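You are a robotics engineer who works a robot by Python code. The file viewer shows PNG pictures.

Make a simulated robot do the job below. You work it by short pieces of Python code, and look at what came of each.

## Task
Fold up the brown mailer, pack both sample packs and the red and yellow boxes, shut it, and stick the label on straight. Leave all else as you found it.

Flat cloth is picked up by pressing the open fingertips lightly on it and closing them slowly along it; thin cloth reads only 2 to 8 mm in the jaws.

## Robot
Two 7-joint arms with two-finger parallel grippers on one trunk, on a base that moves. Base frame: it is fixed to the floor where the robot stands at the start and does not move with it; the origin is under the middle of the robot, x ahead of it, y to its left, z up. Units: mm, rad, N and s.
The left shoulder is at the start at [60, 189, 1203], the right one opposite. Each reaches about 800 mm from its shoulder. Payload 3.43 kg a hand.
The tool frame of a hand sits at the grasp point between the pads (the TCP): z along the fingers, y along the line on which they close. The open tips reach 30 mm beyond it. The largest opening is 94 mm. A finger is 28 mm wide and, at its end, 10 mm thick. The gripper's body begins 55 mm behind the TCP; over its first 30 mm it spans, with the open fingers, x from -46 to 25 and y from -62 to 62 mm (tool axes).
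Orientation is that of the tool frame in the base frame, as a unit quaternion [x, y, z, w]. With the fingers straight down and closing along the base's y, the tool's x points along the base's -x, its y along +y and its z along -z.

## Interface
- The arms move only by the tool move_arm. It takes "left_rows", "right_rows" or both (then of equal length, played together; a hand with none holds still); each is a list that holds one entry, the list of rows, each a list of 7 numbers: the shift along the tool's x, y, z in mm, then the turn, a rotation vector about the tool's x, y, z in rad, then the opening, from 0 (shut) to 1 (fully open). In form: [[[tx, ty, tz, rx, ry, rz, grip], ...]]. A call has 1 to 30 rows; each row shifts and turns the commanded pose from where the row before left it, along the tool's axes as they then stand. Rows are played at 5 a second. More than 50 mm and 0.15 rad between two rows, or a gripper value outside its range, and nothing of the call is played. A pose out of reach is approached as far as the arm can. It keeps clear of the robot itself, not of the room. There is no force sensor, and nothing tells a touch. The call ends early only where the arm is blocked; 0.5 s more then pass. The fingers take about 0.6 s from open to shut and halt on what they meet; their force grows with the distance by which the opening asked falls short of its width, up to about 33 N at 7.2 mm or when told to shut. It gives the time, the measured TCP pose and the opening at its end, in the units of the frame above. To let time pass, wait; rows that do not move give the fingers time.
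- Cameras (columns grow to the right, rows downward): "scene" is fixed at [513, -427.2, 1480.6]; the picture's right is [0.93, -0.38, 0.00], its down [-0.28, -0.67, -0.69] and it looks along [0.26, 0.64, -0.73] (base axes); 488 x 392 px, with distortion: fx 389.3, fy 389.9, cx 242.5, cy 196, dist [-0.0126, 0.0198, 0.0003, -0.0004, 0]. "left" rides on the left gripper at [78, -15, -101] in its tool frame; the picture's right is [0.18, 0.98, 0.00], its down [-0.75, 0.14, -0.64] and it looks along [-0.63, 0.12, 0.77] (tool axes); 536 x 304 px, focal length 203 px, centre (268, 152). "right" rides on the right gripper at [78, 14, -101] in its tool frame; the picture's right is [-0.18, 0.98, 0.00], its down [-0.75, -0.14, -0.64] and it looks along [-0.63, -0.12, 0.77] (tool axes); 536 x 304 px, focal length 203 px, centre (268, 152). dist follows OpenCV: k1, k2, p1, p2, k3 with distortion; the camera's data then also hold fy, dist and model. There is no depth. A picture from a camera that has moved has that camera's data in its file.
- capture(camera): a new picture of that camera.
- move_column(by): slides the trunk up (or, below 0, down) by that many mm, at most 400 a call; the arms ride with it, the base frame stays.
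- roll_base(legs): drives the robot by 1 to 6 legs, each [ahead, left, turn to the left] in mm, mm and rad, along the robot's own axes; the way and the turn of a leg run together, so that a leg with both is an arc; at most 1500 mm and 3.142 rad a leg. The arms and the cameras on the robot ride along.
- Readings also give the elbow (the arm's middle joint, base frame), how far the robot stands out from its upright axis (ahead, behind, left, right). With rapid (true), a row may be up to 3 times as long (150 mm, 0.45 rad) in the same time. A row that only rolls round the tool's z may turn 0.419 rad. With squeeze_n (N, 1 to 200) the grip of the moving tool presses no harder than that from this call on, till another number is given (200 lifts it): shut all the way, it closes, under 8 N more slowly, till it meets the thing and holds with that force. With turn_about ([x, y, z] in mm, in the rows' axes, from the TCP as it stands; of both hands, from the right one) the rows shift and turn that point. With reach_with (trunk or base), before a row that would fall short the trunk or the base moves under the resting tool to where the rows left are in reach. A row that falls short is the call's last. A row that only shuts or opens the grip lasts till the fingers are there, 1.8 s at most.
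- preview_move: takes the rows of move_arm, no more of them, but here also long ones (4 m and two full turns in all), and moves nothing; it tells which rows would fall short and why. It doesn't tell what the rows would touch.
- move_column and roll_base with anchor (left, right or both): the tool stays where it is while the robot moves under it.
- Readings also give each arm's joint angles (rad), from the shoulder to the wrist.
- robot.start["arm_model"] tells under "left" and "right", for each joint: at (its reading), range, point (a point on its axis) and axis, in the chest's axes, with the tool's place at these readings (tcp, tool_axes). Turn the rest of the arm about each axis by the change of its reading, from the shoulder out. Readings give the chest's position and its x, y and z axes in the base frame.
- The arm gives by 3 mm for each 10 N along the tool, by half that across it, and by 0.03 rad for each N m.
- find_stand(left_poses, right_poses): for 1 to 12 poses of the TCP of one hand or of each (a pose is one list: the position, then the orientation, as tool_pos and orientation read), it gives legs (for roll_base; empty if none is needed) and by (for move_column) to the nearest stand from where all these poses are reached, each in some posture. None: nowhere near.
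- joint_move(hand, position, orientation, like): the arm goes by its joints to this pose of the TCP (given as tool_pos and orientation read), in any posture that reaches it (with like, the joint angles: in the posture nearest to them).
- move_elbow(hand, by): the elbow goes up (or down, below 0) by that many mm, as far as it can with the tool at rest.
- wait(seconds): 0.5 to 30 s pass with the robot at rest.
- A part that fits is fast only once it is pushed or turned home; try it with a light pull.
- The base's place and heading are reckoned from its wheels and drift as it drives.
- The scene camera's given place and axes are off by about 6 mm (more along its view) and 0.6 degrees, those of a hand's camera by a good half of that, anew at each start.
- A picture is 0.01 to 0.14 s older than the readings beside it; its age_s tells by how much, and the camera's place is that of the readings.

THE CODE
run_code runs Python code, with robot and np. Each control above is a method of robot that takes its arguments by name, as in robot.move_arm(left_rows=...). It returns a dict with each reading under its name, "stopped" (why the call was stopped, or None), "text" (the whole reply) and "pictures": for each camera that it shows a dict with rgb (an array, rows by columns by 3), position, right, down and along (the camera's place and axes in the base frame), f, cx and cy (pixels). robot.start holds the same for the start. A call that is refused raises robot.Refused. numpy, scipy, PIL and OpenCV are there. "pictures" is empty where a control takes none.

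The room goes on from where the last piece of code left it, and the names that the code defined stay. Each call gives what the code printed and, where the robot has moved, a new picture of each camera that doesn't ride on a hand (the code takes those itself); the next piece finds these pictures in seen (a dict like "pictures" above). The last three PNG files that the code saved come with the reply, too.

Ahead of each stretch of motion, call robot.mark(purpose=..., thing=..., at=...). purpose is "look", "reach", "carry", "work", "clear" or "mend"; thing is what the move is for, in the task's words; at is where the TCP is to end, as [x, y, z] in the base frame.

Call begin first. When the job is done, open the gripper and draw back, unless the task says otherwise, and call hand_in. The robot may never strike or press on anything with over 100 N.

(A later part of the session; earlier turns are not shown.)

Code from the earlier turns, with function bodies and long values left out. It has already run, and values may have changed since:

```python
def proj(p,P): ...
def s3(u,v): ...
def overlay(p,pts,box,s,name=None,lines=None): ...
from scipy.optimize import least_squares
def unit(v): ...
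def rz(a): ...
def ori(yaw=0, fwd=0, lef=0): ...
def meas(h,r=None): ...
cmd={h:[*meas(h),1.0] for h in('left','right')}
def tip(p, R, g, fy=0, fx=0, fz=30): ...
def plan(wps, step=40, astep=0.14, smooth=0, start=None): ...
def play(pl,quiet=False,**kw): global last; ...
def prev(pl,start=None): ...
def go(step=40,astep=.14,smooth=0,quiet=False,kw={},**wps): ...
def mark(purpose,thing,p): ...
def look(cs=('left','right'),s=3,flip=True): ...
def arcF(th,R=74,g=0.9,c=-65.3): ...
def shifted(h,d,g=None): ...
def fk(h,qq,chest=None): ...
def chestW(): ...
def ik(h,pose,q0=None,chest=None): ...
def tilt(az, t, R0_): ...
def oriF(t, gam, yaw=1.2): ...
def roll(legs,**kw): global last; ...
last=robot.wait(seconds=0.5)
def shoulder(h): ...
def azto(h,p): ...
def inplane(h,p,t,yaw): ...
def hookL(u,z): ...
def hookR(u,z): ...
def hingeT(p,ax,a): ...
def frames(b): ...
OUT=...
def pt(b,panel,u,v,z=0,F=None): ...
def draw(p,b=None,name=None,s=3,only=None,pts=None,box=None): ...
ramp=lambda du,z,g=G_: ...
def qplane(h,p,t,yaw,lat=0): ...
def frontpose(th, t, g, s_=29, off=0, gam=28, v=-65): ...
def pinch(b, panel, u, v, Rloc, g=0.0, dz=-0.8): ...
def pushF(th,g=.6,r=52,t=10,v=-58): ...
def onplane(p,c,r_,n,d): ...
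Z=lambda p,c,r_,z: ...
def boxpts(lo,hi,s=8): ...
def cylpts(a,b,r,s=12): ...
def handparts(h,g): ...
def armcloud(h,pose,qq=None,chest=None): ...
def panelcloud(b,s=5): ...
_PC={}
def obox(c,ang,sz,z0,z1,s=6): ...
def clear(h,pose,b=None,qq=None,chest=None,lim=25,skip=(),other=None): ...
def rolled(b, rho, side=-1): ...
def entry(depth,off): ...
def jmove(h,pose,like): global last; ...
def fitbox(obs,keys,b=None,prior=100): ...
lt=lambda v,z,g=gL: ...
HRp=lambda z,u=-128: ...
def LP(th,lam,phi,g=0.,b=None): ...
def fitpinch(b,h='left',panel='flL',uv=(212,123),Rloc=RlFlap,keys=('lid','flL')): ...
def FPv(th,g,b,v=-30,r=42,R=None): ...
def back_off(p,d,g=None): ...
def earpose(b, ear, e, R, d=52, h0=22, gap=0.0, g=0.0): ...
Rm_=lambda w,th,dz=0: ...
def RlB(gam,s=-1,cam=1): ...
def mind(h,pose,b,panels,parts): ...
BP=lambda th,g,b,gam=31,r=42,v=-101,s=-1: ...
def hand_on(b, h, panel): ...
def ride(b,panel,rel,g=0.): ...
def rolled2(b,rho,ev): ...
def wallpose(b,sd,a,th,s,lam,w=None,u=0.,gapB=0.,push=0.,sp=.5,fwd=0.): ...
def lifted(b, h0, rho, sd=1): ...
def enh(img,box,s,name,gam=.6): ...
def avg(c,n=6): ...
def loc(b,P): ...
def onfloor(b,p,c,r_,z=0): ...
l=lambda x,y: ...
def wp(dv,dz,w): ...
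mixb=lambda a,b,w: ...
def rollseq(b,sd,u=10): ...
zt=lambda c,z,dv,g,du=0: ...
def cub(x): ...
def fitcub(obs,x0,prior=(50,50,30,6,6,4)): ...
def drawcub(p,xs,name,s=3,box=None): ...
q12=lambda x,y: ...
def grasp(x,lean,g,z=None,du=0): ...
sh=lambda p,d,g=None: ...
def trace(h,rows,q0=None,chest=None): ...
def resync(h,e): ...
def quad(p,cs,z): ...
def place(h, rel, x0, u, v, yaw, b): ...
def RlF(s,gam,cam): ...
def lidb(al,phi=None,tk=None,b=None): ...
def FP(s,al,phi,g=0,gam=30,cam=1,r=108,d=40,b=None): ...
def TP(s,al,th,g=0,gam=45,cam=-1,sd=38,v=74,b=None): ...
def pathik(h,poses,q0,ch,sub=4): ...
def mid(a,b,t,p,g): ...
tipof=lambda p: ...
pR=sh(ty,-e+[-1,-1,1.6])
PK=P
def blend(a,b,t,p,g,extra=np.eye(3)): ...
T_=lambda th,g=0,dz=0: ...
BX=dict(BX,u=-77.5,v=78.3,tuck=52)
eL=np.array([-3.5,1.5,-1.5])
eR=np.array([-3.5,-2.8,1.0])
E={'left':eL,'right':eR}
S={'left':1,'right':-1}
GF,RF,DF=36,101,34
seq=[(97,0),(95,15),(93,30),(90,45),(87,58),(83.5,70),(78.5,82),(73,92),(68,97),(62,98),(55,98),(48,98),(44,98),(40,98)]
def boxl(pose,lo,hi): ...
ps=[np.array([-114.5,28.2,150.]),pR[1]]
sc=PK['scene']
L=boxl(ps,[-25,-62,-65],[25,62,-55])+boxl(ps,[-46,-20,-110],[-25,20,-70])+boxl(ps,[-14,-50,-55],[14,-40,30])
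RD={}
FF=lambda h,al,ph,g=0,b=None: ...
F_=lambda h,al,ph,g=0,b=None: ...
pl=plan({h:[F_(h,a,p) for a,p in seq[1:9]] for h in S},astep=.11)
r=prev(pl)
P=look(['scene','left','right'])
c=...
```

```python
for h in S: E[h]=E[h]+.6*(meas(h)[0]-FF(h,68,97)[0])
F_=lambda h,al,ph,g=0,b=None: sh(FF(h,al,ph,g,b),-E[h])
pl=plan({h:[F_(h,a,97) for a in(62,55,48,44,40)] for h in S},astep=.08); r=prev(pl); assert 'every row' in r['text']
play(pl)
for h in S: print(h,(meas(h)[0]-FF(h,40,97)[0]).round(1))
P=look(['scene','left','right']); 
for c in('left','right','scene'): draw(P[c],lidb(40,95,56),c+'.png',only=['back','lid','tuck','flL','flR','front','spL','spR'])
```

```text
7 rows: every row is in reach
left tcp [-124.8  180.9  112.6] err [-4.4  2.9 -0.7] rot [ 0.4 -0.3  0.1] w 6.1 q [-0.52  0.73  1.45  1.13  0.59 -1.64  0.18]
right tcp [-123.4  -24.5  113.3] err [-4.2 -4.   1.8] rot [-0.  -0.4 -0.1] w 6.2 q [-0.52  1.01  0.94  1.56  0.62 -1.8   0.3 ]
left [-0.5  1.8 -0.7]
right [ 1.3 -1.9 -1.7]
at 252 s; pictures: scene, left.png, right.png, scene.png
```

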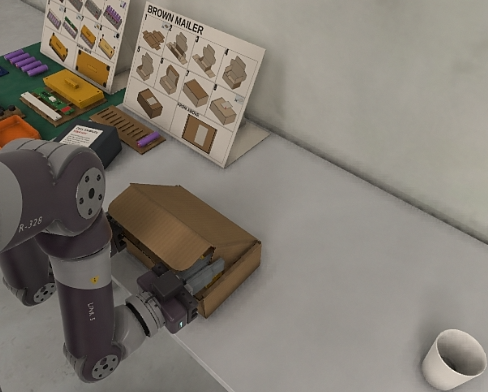

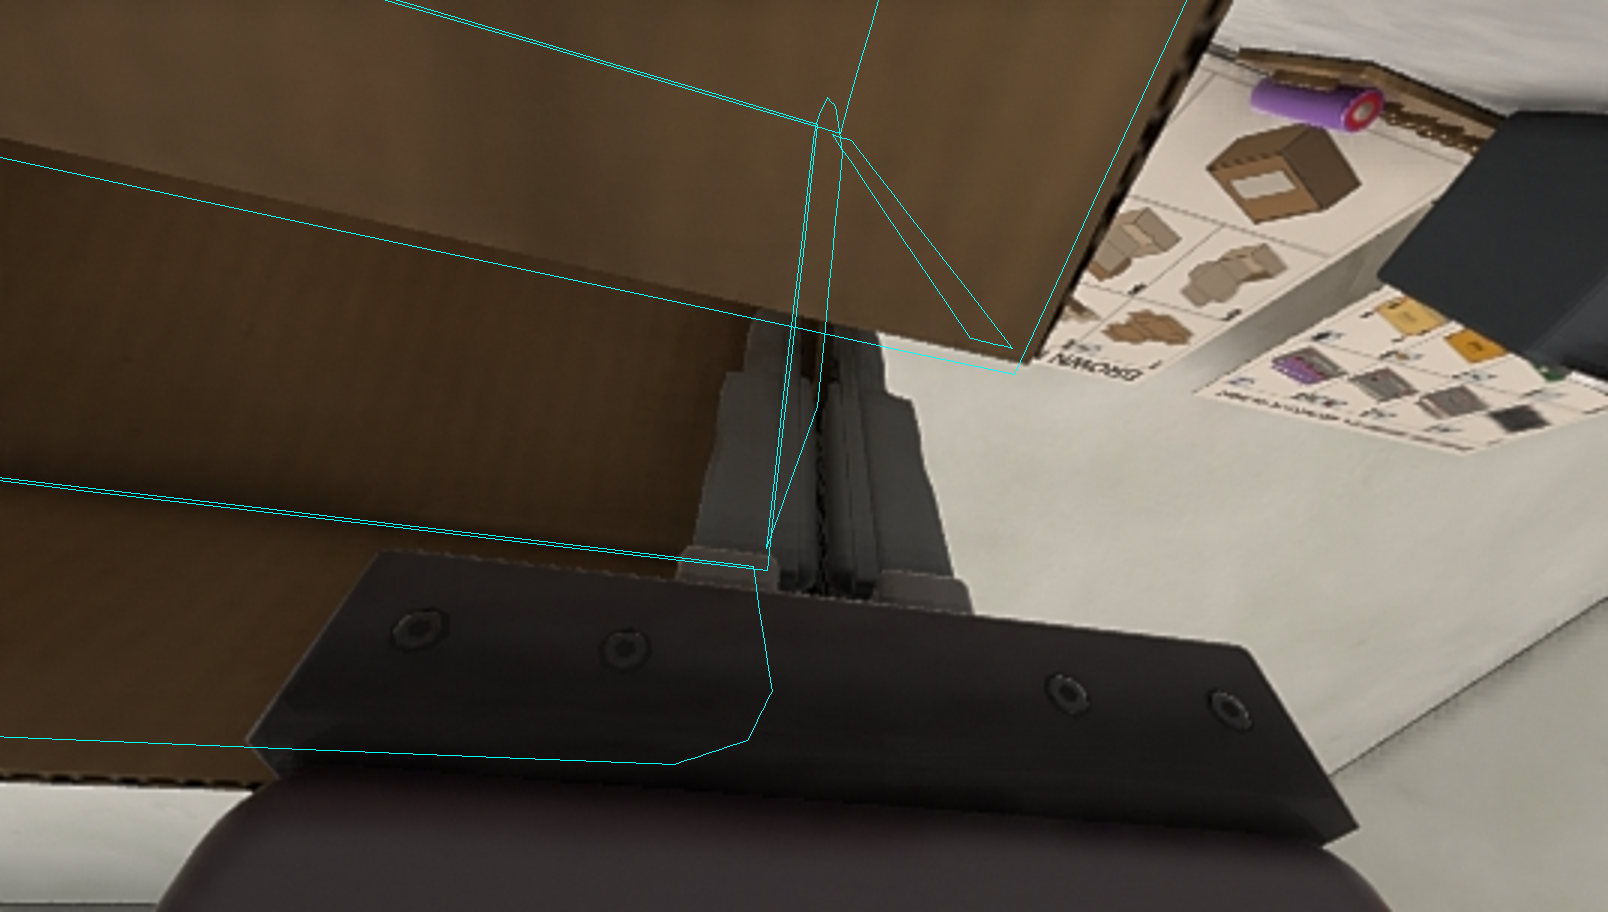

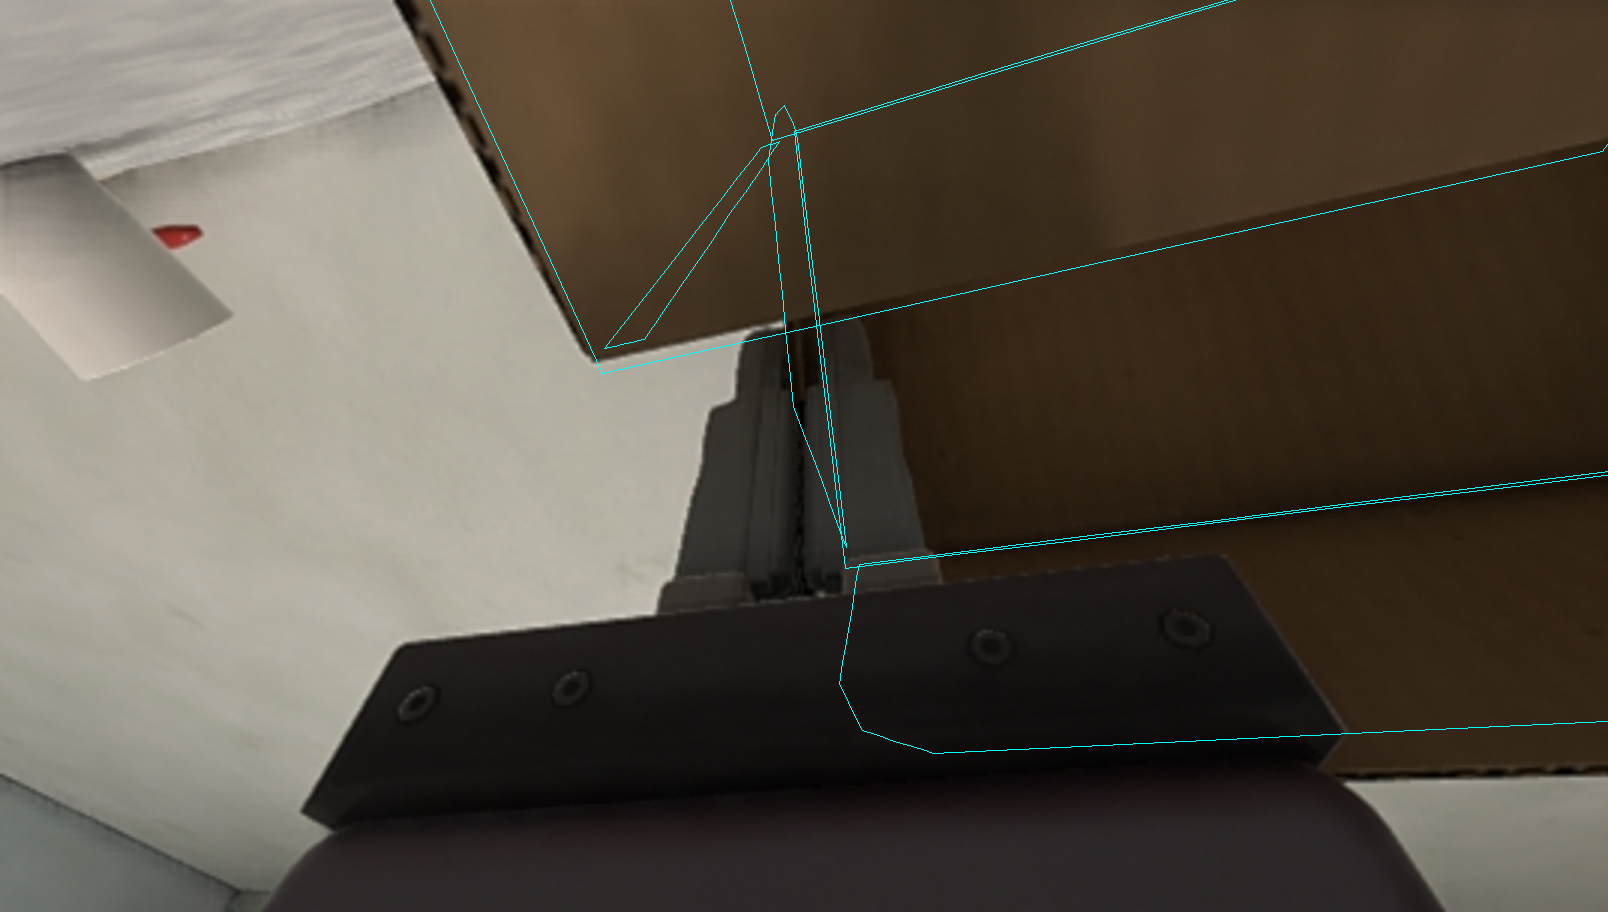

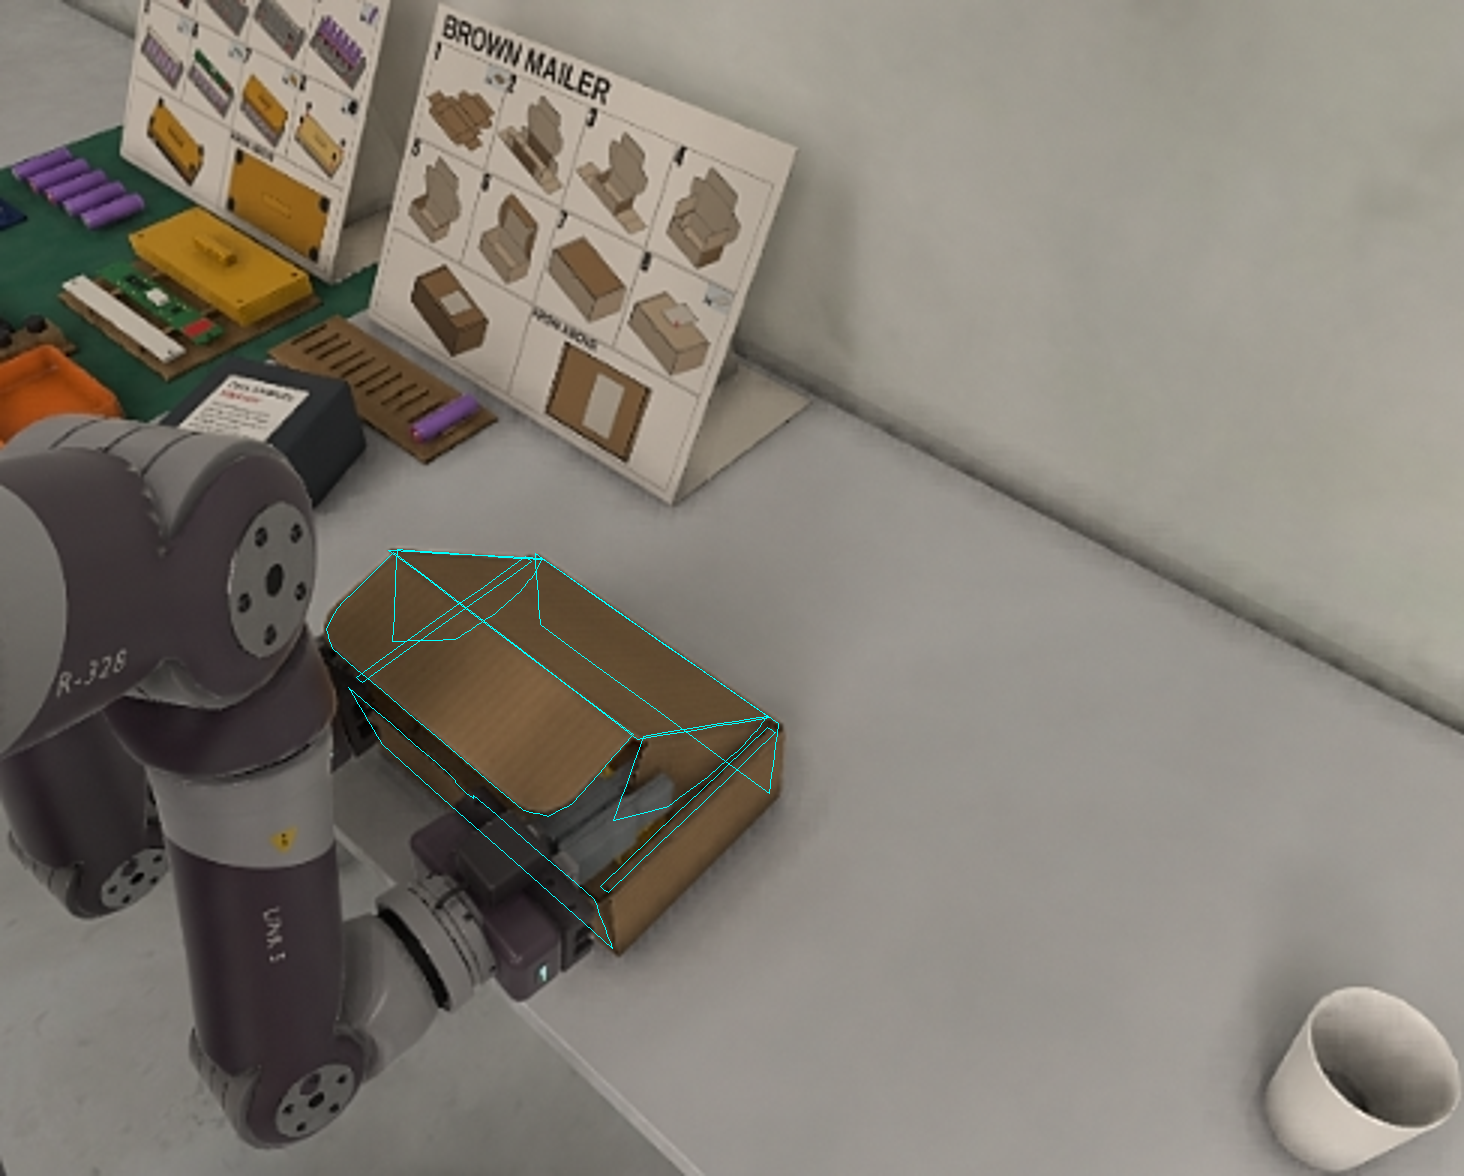

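```python
bN=lidb(40,92,52)
def tuckfit(lines,pts,b):
    def f(x):
        bb=dict(b,tuck=x[0]); F=frames(bb); r=[]
        for p,px in lines:
            a,c=[proj(p,pt(bb,'tuck',297+x[1],v,-.8,F))[0] for v in(-80,80)]; n=unit([*(c-a),0]); d=np.array(s3(*px))-a; r.append(d[0]*n[1]-d[1]*n[0])
        return r
    s=least_squares(f,[52,68]); print(s.x.round(1),s.fun.round(1)); return s.x
x=tuckfit([(P['left'],(20,776)),(P['left'],(240,782)),(P['right'],(1360,768)),(P['right'],(1590,764)),(P['scene'],(420,727)),(P['scene'],(500,795))],None,bN)
def onlid(al,r,v,R,g=0,gap=0,b=None):
    # the lowest edge of the shut finger tips touches the lid's outer face at r from the hinge
    T=frames(lidb(al,None,None,b))['lid']; n=-T[:3,2]; c=(T@[148.5+r,v,-2.0,1])[:3]+n*gap
    fx=-14*np.sign(R[:,0]@n) if abs(R[:,0]@n)>.05 else 0
    return tip(c,R,g,fx=fx)
RH=ori(0,12,-12)
L0=cmd['left']; t0=tipof(L0); zl=L0[1][:,2]
hold=onlid(40,122,62,RH,0,3); print(t0.round(),tipof(hold).round())
wl=[back_off(L0,12,.27),back_off(L0,44,.27),blend(L0,hold,.22,t0-zl*46+[0,42,18],.1),blend(L0,hold,.6,[-118,226,185],0),blend(L0,hold,.95,[-85,165,190],0),sh(hold,-E['left']+[0,0,14]),sh(hold,-E['left'])]
pl=plan({'left':wl},step=30,astep=.14,smooth=1,start={'left':[L0[0],L0[1],.27]}); r=prev(pl)
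q=np.array(last['left_joint angles']); oth=armcloud('right',[*meas('right'),.07],np.array(last['right_joint angles']))
for p in pl['left']:
    q,e=ik('left',p,q); print(tipof(p).round(),q.round(2),round(e,1),clear('left',sh(p,E['left']),bN,q,lim=20,skip=('green','red','blue','yellow'),other=oth))
```

```text
[52.6 69. ] [ 0.2  0.4  0.4 -0.9  0.1  0. ]
[-91. 180. 111.] [-72. 141. 156.]
12 rows: left hand would fall short: row 10 (row 10: the arm can't take that pose from this posture; short by 6.0 mm and 0.035 rad; another posture of the arm reaches the last pose; with reach_with the robot looks for a place from which the rows are in reach)
[-119.  178.  113.] [-0.6   0.69  1.49  1.17  0.67 -1.67  0.23] 0.0 finger-tuck 19, finger-flL 9
[-135.  192.  121.] [-0.55  0.54  1.52  1.36  0.59 -1.63  0.25] 0.0 finger-tuck 9, finger-flL 14
[-135.  210.  130.] [-0.4   0.38  1.48  1.56  0.4  -1.52  0.22] 0.0 finger-tuck 8
[-132.  218.  141.] [-0.28  0.24  1.38  1.74  0.25 -1.35  0.18] 0.0 finger-tuck 17
[-128.  222.  155.] [-0.19  0.12  1.26  1.88  0.13 -1.12  0.17] 0.0 
[-123.  224.  169.] [-0.13  0.05  1.12  1.96  0.03 -0.86  0.18] 0.0 
[-116.  218.  178.] [-0.11  0.03  0.99  1.96 -0.05 -0.59  0.23] 0.0 
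[-109.  209.  186.] [-0.1   0.07  0.85  1.94 -0.22 -0.35  0.39] 0.0 
[-99. 192. 187.] [-0.13  0.28  0.52  2.01 -0.56 -0.19  0.75] 0.0 finger-lid 16, finger-tuck 17
[-88. 172. 187.] [-0.15  0.64 -0.06  2.17 -1.74 -0.13  1.95] 0.0 finger-lid 14, finger-tuck 14, finger-flL 18
[-76. 151. 179.] [-0.18  0.75 -0.14  2.06 -2.49 -0.26  2.73] 0.0 finger-lid 15, finger-tuck 17
[-69. 140. 156.] [-0.2   0.83 -0.14  1.98 -2.5  -0.27  2.76] 0.0 finger-lid 3, finger-tuck 19
at 252 s; pictures: scene
```

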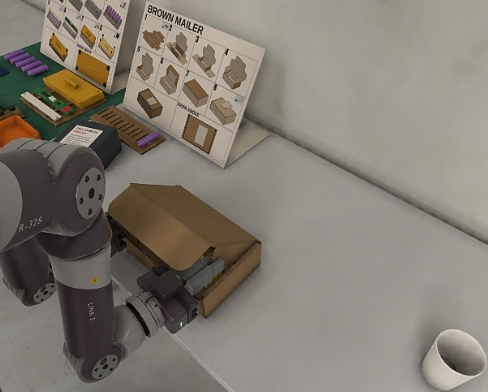

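```python
for k in(-1,1):
    pass
OUT['tuck']=[[(297,-103),(347,-103),(360,-97),(366,-84),(366,84),(360,97),(347,103),(297,103)]]
for k in [k for k in _PC if k[0]=='tuck']: del _PC[k]
TIPC=np.array([[i*12.5,j*11.5,29.] for i in(-1,1) for j in(-1,1)])
def touch(T,u,v,R,g=0,gap=0):
    # shut finger tips rest on the outer face of the panel with frame T; tip centre above flat (u,v)
    n=-T[:3,2]; c=(T@[u,v,-2.2,1])[:3]; p=tip(c,R,g); d=((p[0]+TIPC@R.T-c)@n).min()
    return sh(p,n*(gap-d))
onlid=lambda al,r,v,R,g=0,gap=0,b=None: touch(frames(lidb(al,None,None,b))['lid'],148.5+r,v,R,g,gap)
RH=rz(-75)@ori(0,34)
hold=onlid(40,120,58,RH,0,2); print(tipof(hold).round())
wl=[back_off(L0,12,.27),back_off(L0,46,.27),blend(L0,hold,.18,t0-zl*50+[0,52,10],.1),blend(L0,hold,.6,[-110,232,185],0),blend(L0,hold,.95,[-80,165,192],0),sh(hold,-E['left']+[0,0,14]),sh(hold,-E['left'])]
pl=plan({'left':wl},step=28,astep=.14,smooth=1,start={'left':[L0[0],L0[1],.27]}); r=prev(pl)
q=np.array(last['left_joint angles'])
for p in pl['left']:
    q,e=ik('left',p,q); print(tipof(p).round(),q.round(2),round(e,1),clear('left',sh(p,E['left']),bN,q,lim=20,skip=('green','red','blue','yellow'),other=oth))
qs,es=pathik('left',[onlid(a,120,58,RH) for a in(40,30,20,10,0)],q,None); print(qs.round(2))
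for a in(20,0): print(clear('left',onlid(a,120,58,RH),lidb(a,90,90),lim=20,skip=('green','red','blue','yellow')))
```

```text
[-76. 136. 162.]
15 rows: every row is in reach
[-117.  178.  113.] [-0.59  0.69  1.49  1.17  0.66 -1.66  0.22] 0.0 finger-tuck 19, finger-flL 9
[-136.  188.  117.] [-0.54  0.63  1.54  1.26  0.57 -1.71  0.22] 0.0 finger-tuck 16, finger-flL 15
[-139.  211.  121.] [-0.27  0.54  1.56  1.39  0.19 -1.75  0.08] 0.0 finger-tuck 19
[-136.  221.  130.] [-0.04  0.44  1.53  1.5  -0.13 -1.67 -0.07] 0.0 
[-132.  228.  139.] [ 0.13  0.34  1.47  1.6  -0.39 -1.52 -0.17] 0.0 
[-126.  229.  150.] [ 0.23  0.26  1.38  1.69 -0.56 -1.35 -0.2 ] 0.0 
[-121.  230.  162.] [ 0.28  0.2   1.28  1.74 -0.73 -1.18 -0.18] 0.0 
[-115.  228.  172.] [ 0.31  0.16  1.18  1.77 -0.88 -1.03 -0.11] 0.0 
[-109.  221.  179.] [ 0.29  0.17  1.07  1.78 -1.04 -0.9  -0.01] 0.0 
[-103.  215.  186.] [ 0.27  0.2   0.95  1.77 -1.22 -0.79  0.12] 0.0 
[-96. 200. 188.] [ 0.21  0.25  0.83  1.76 -1.4  -0.71  0.28] 0.0 
[-89. 185. 189.] [ 0.15  0.33  0.7   1.73 -1.62 -0.66  0.48] 0.0 finger-lid 14, finger-tuck 16, finger-flL 17
[-82. 167. 189.] [ 0.09  0.42  0.57  1.69 -1.85 -0.65  0.7 ] 0.0 finger-lid 16, finger-tuck 16
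[-75. 147. 182.] [ 0.02  0.51  0.49  1.63 -2.01 -0.65  0.86] 0.0 finger-lid 16, finger-tuck 18
[-73. 135. 162.] [-0.01  0.58  0.49  1.58 -2.02 -0.64  0.87] 0.0 finger-lid 3, finger-tuck 12
[[-0.01  0.57  0.5   1.6  -2.   -0.64  0.84]
 [-0.01  0.55  0.57  1.61 -1.92 -0.61  0.74]
 [-0.01  0.56  0.63  1.6  -1.83 -0.59  0.63]
 [-0.01  0.58  0.69  1.57 -1.76 -0.58  0.54]
 [-0.01  0.63  0.74  1.52 -1.7  -0.57  0.47]]
finger-lid 2, finger-tuck 12
finger-lid 2, finger-tuck 15
at 252 s; pictures: scene
```

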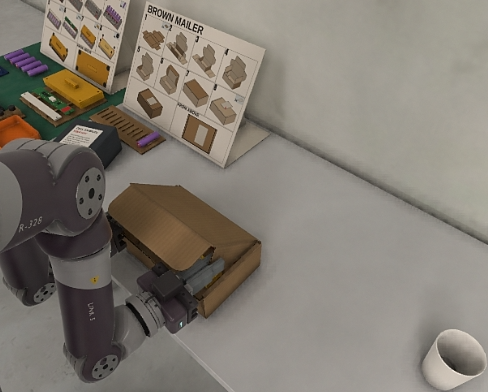

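```python
wl=[back_off(L0,12,.27),back_off(L0,46,.27),blend(L0,hold,.18,t0-zl*50+[0,52,10],.1),blend(L0,hold,.6,[-110,232,190],0),blend(L0,hold,.95,[-78,165,197],0),sh(hold,-E['left']+[0,0,18]),sh(hold,-E['left']+[0,0,1])]
st=[L0[0],L0[1],.27]
pl=plan({'left':wl},step=28,astep=.14,smooth=1,start={'left':st})
mark('reach','mailer lid',hold[0])
play({'left':[st]+pl['left']})
print((meas('left')[0]-hold[0]).round(1))
P=look(['scene','left']); 
for c in('left','scene'): draw(P[c],lidb(40,90,52),c+'.png',only=['back','lid','tuck','flL','flR','front','spL','spR'])
```

```text
left tcp [-80.9 152.7 186.1] err [-4.1  1.3 -1.6] rot [ 0.2  0.2 -0. ] w 0.0 q [-0.01  0.6   0.44  1.64 -1.98 -0.62  0.82]
right tcp [-124.2  -21.8  114.9] err [-5.1 -1.4  3.4] rot [ 0.  -0.1 -0.1] w 6.2 q [-0.53  1.02  0.94  1.54  0.62 -1.8   0.3 ]
[-0.3  0.2 -0.6]
at 256 s; pictures: scene, left.png, scene.png
```

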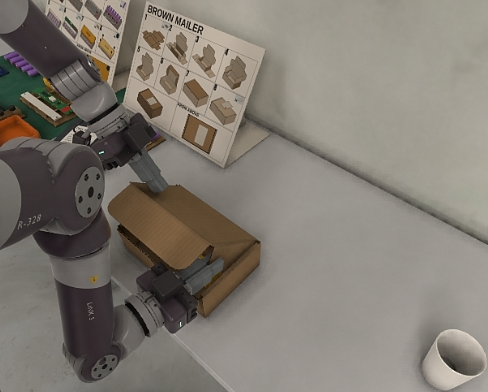

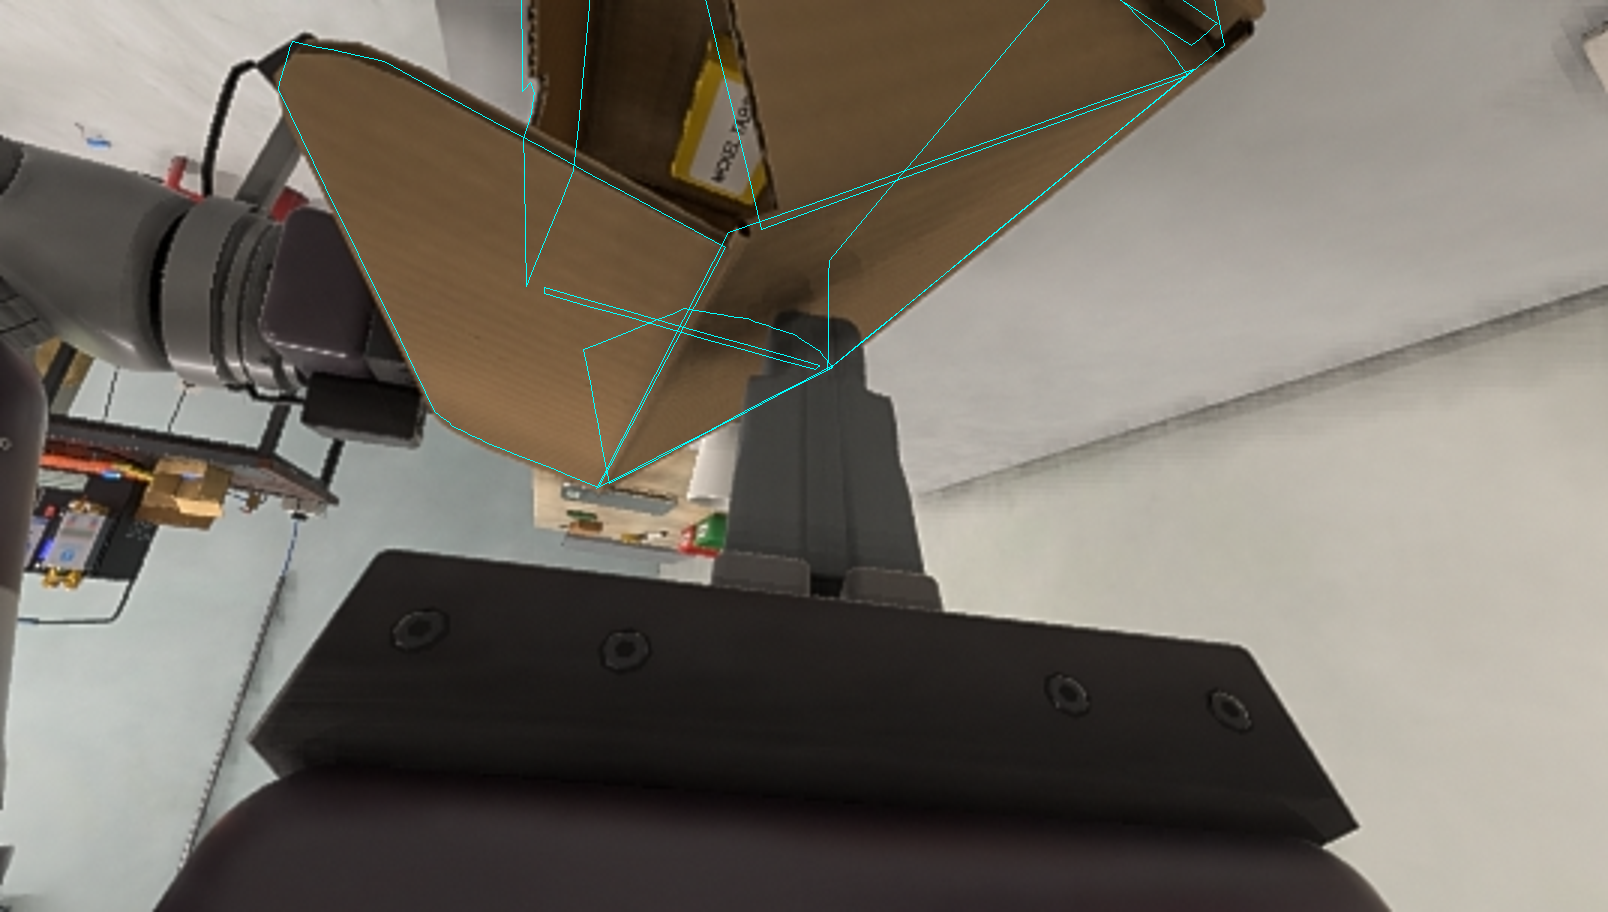

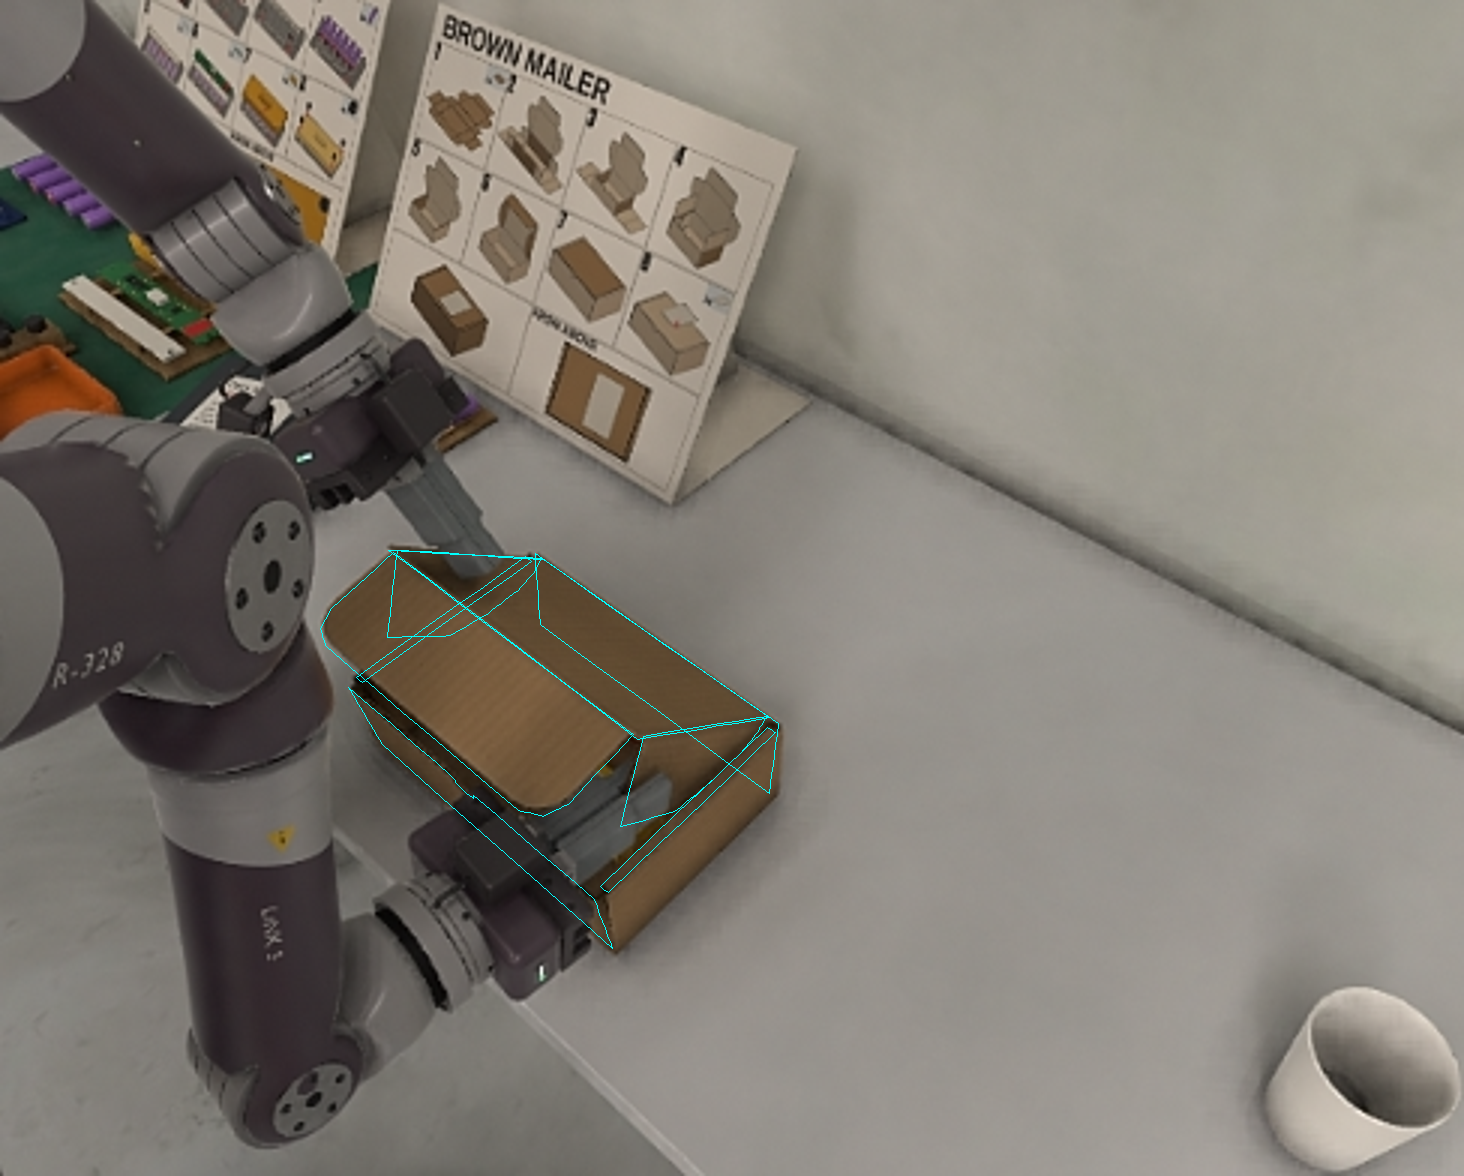

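```python
E['left']=meas('left')[0]-cmd['left'][0]; E['right']=np.array([-4.5,-2.5,2.5])
ontk=lambda al,th,s,pit,gap=0,v=-42,b=None: touch(frames(lidb(al,None,th,b))['tuck'],297+s,v,ori(0,90-pit),0,gap)
R0=cmd['right']; t0=tipof(R0); zr=R0[1][:,2]
tk0=ontk(40,52,42,48,8); print(t0.round(),tipof(tk0).round())
wr=[back_off(R0,12,.27),back_off(R0,46,.27),blend(R0,tk0,.15,t0-zr*50+[0,-50,8],.1),blend(R0,tk0,.7,[-152,-68,192],0),blend(R0,tk0,1,[-152,10,196],0),sh(tk0,-E['right'])]
st=[R0[0],R0[1],.27]
pl=plan({'right':wr},step=30,astep=.14,smooth=1,start={'right':st})
push=[(40,60,43,45),(39,70,44,40),(38,80,45,35),(37,90,46,29),(35.5,98,47,24),(34,105,48,20)]
low=[(30,104,44,20),(26,102,39,20),(22,100,33,20)]
allr=pl['right']+[sh(ontk(*x),-E['right']) for x in push+low]; r=prev({'right':allr})
q=np.array(last['right_joint angles']); oth=armcloud('left',[*meas('left'),0],np.array(last['left_joint angles']))
for p in pl['right']:
    q,e=ik('right',p,q); print(tipof(p).round(),q.round(2),round(e,1),clear('right',sh(p,E['right']),bN,q,lim=20,skip=('green','red','blue','yellow'),other=oth))
for x in push+low:
    p=ontk(*x); q,e=ik('right',p,q); b=lidb(x[0],90,x[1]); print(x,tipof(p).round(),'tucktip',pt(b,'tuck',366,0,-.8)[[0,2]].round(),q[4:].round(2),clear('right',p,b,q,lim=20,skip=('green','red','blue','yellow','tuck'),other=armcloud('left',onlid(x[0],120,58,RH))))
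print(pt(BX,'front',-149,30).round(1))
```

```text
[-89. -23. 109.] [-153.   36.  173.]
19 rows: right hand would fall short: row 4, 5, 6, 7 (row 4: the arm would meet the robot's body; short by 10.0 mm and 0.052 rad; another posture of the arm reaches the last pose; with reach_with the robot looks for a place from which the rows are in reach)
[-118.  -21.  111.] [-0.61  1.02  0.97  1.56  0.7  -1.81  0.35] 0.0 finger-tuck 18, finger-flR 10
[-136.  -35.  115.] [-0.59  0.98  1.01  1.64  0.68 -1.84  0.39] 0.0 finger-tuck 14, finger-flR 14
[-139.  -59.  123.] [-0.45  0.89  1.02  1.76  0.52 -1.85  0.34] 0.0 finger-tuck 18
[-143.  -69.  143.] [-0.36  0.72  0.98  1.97  0.39 -1.74  0.26] 0.0 
[-147.  -68.  165.] [-0.32  0.56  0.88  2.16  0.32 -1.55  0.2 ] 0.0 
[-150.  -59.  183.] [-0.34  0.42  0.74  2.3   0.31 -1.3   0.15] 0.0 
[-152.  -39.  193.] [-0.41  0.34  0.62  2.35  0.37 -1.04  0.1 ] 0.0 
[-152.  -10.  195.] [-0.5   0.33  0.52  2.34  0.48 -0.84  0.04] 0.0 
[-151.   18.  189.] [-0.58  0.37  0.46  2.29  0.59 -0.72 -0.02] 0.0 
[-149.   39.  170.] [-0.64  0.45  0.47  2.22  0.64 -0.73 -0.  ] 0.0 finger-tuck 8
(40, 60, 43, 45) [-152.   36.  158.] tucktip [-174.  143.] [ 0.62 -0.85  0.07] 
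(39, 70, 44, 40) [-151.   36.  146.] tucktip [-170.  130.] [ 0.62 -1.01  0.13] 
(38, 80, 45, 35) [-148.   36.  135.] tucktip [-164.  117.] [ 0.64 -1.15  0.18] 
(37, 90, 46, 29) [-143.   36.  126.] tucktip [-155.  106.] [ 0.67 -1.3   0.22] 
(35.5, 98, 47, 24) [-139.   36.  117.] tucktip [-148.   97.] [ 0.7  -1.42  0.25] 
(34, 105, 48, 20) [-135.   36.  109.] tucktip [-141.   89.] [ 0.72 -1.5   0.26] 
(30, 104, 44, 20) [-137.   36.  104.] tucktip [-143.   80.] [ 0.73 -1.5   0.27] 
(26, 102, 39, 20) [-140.   36.   99.] tucktip [-146.   70.] [ 0.73 -1.51  0.28] finger-front 19
(22, 100, 33, 20) [-142.   36.   95.] tucktip [-147.   60.] [ 0.74 -1.51  0.28] finger-front 15, finger-lid 19
[-160.2  108.3   72.1]
at 256 s; pictures: scene
```

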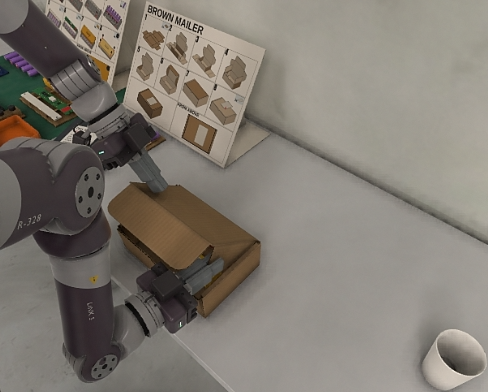

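```python
AZ=28
ontk=lambda al,th,s,pit,gap=0,v=-42,b=None: touch(frames(lidb(al,None,th,b))['tuck'],297+s,v,rz(AZ)@ori(0,90-pit),0,gap)
tk0=ontk(40,52,42,46,8)
wr=[back_off(R0,12,.27),back_off(R0,44,.27),tip(t0-zr*48+[0,-50,8],rz(20)@ori(0,82),.1),tip([-148,-68,190],rz(36)@ori(0,58),0),tip([-152,10,197],rz(30)@ori(0,46),0),sh(tk0,-E['right'])]
pl=plan({'right':wr},step=30,astep=.14,smooth=1,start={'right':st})
allr=pl['right']+[sh(ontk(*x),-E['right']) for x in push+low]; r=prev({'right':allr})
q=np.array(last['right_joint angles'])
for p in pl['right']:
    q,e=ik('right',p,q); print(tipof(p).round(),q.round(2),round(e,1),clear('right',sh(p,E['right']),bN,q,lim=20,skip=('green','red','blue','yellow'),other=oth))
for x in push+low:
    p=ontk(*x); q,e=ik('right',p,q); b=lidb(x[0],90,x[1]); print(x,tipof(p).round(),q[4:].round(2),clear('right',p,b,q,lim=20,skip=('green','red','blue','yellow','tuck'),other=armcloud('left',onlid(x[0],120,58,RH))))
```

```text
21 rows: every row is in reach
[-118.  -21.  111.] [-0.61  1.02  0.97  1.56  0.7  -1.81  0.35] 0.0 finger-tuck 18, finger-flR 10
[-132.  -30.  114.] [-0.5   1.01  1.02  1.62  0.51 -1.93  0.31] 0.0 finger-tuck 16, finger-flR 13
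[-134.  -45.  117.] [-0.23  0.93  1.13  1.6   0.09 -1.99  0.09] 0.0 finger-tuck 18, finger-flR 16
[-136.  -58.  121.] [ 0.05  0.87  1.15  1.63 -0.33 -1.92 -0.15] 0.0 
[-138.  -65.  133.] [ 0.23  0.75  1.12  1.74 -0.6  -1.75 -0.27] 0.0 
[-141.  -68.  148.] [ 0.32  0.62  1.05  1.87 -0.73 -1.55 -0.29] 0.0 
[-144.  -68.  167.] [ 0.34  0.48  0.95  2.   -0.8  -1.35 -0.25] 0.0 
[-147.  -57.  183.] [ 0.28  0.36  0.85  2.12 -0.79 -1.16 -0.16] 0.0 
[-149.  -36.  193.] [ 0.14  0.27  0.78  2.2  -0.68 -1.01 -0.08] 0.0 
[-151.   -9.  195.] [-0.05  0.22  0.74  2.23 -0.48 -0.9  -0.03] 0.0 
[-151.   18.  190.] [-0.22  0.22  0.71  2.21 -0.29 -0.8  -0.  ] 0.0 
[-149.   39.  172.] [-0.33  0.28  0.72  2.15 -0.15 -0.78 -0.  ] 0.0 finger-tuck 8
(40, 60, 43, 45) [-152.   36.  160.] [-0.15 -0.86 -0.02] 
(39, 70, 44, 40) [-153.   36.  149.] [-0.15 -1.04 -0.03] 
(38, 80, 45, 35) [-151.   36.  138.] [-0.16 -1.21 -0.05] 
(37, 90, 46, 29) [-147.   36.  129.] [-0.18 -1.39 -0.07] 
(35.5, 98, 47, 24) [-144.   36.  119.] [-0.2  -1.52 -0.08] 
(34, 105, 48, 20) [-140.   36.  111.] [-0.22 -1.6  -0.09] 
(30, 104, 44, 20) [-142.   36.  105.] [-0.22 -1.61 -0.09] 
(26, 102, 39, 20) [-145.   36.  100.] [-0.21 -1.63 -0.09] finger-front 17
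(22, 100, 33, 20) [-147.   36.   96.] [-0.21 -1.63 -0.09] finger-front 12, finger-lid 18
at 256 s; pictures: scene
```

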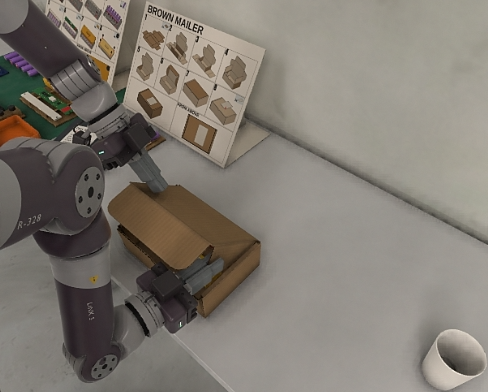

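```python
wr=[back_off(R0,12,.27),back_off(R0,44,.27),tip(t0-zr*48+[0,-52,8],rz(17)@ori(0,78),.1),tip([-148,-68,190],rz(33)@ori(0,56),0),tip([-152,10,197],rz(30)@ori(0,46),0),sh(tk0,-E['right'])]
pl=plan({'right':wr},step=30,astep=.14,smooth=1,start={'right':st}); r=prev(pl); assert 'every row' in r['text']
mark('reach','mailer lid tuck',tk0[0])
play({'right':[st]+pl['right']})
print((meas('right')[0]-tk0[0]).round(1))
P=look(['scene','left','right']); 
for c in('left','right','scene'): draw(P[c],lidb(40,90,52),c+'.png',only=['back','lid','tuck','flL','flR','front','spL','spR'])
```

```text
11 rows: every row is in reach
left tcp [-81.2 153.  186.5] err [-4.4  1.6 -1.2] rot [0.1 0.1 0.2] w 0.0 q [-0.01  0.58  0.48  1.61 -1.99 -0.63  0.83]
right tcp [-171.3   25.4  197.7] err [-3.7 -3.6  4.1] rot [-0.2 -0.  -0.1] w 0.1 q [-0.33  0.23  0.78  2.15 -0.16 -0.78 -0.01]
[ 0.8 -1.1  1.6]
at 260 s; pictures: scene, left.png, right.png, scene.png
```

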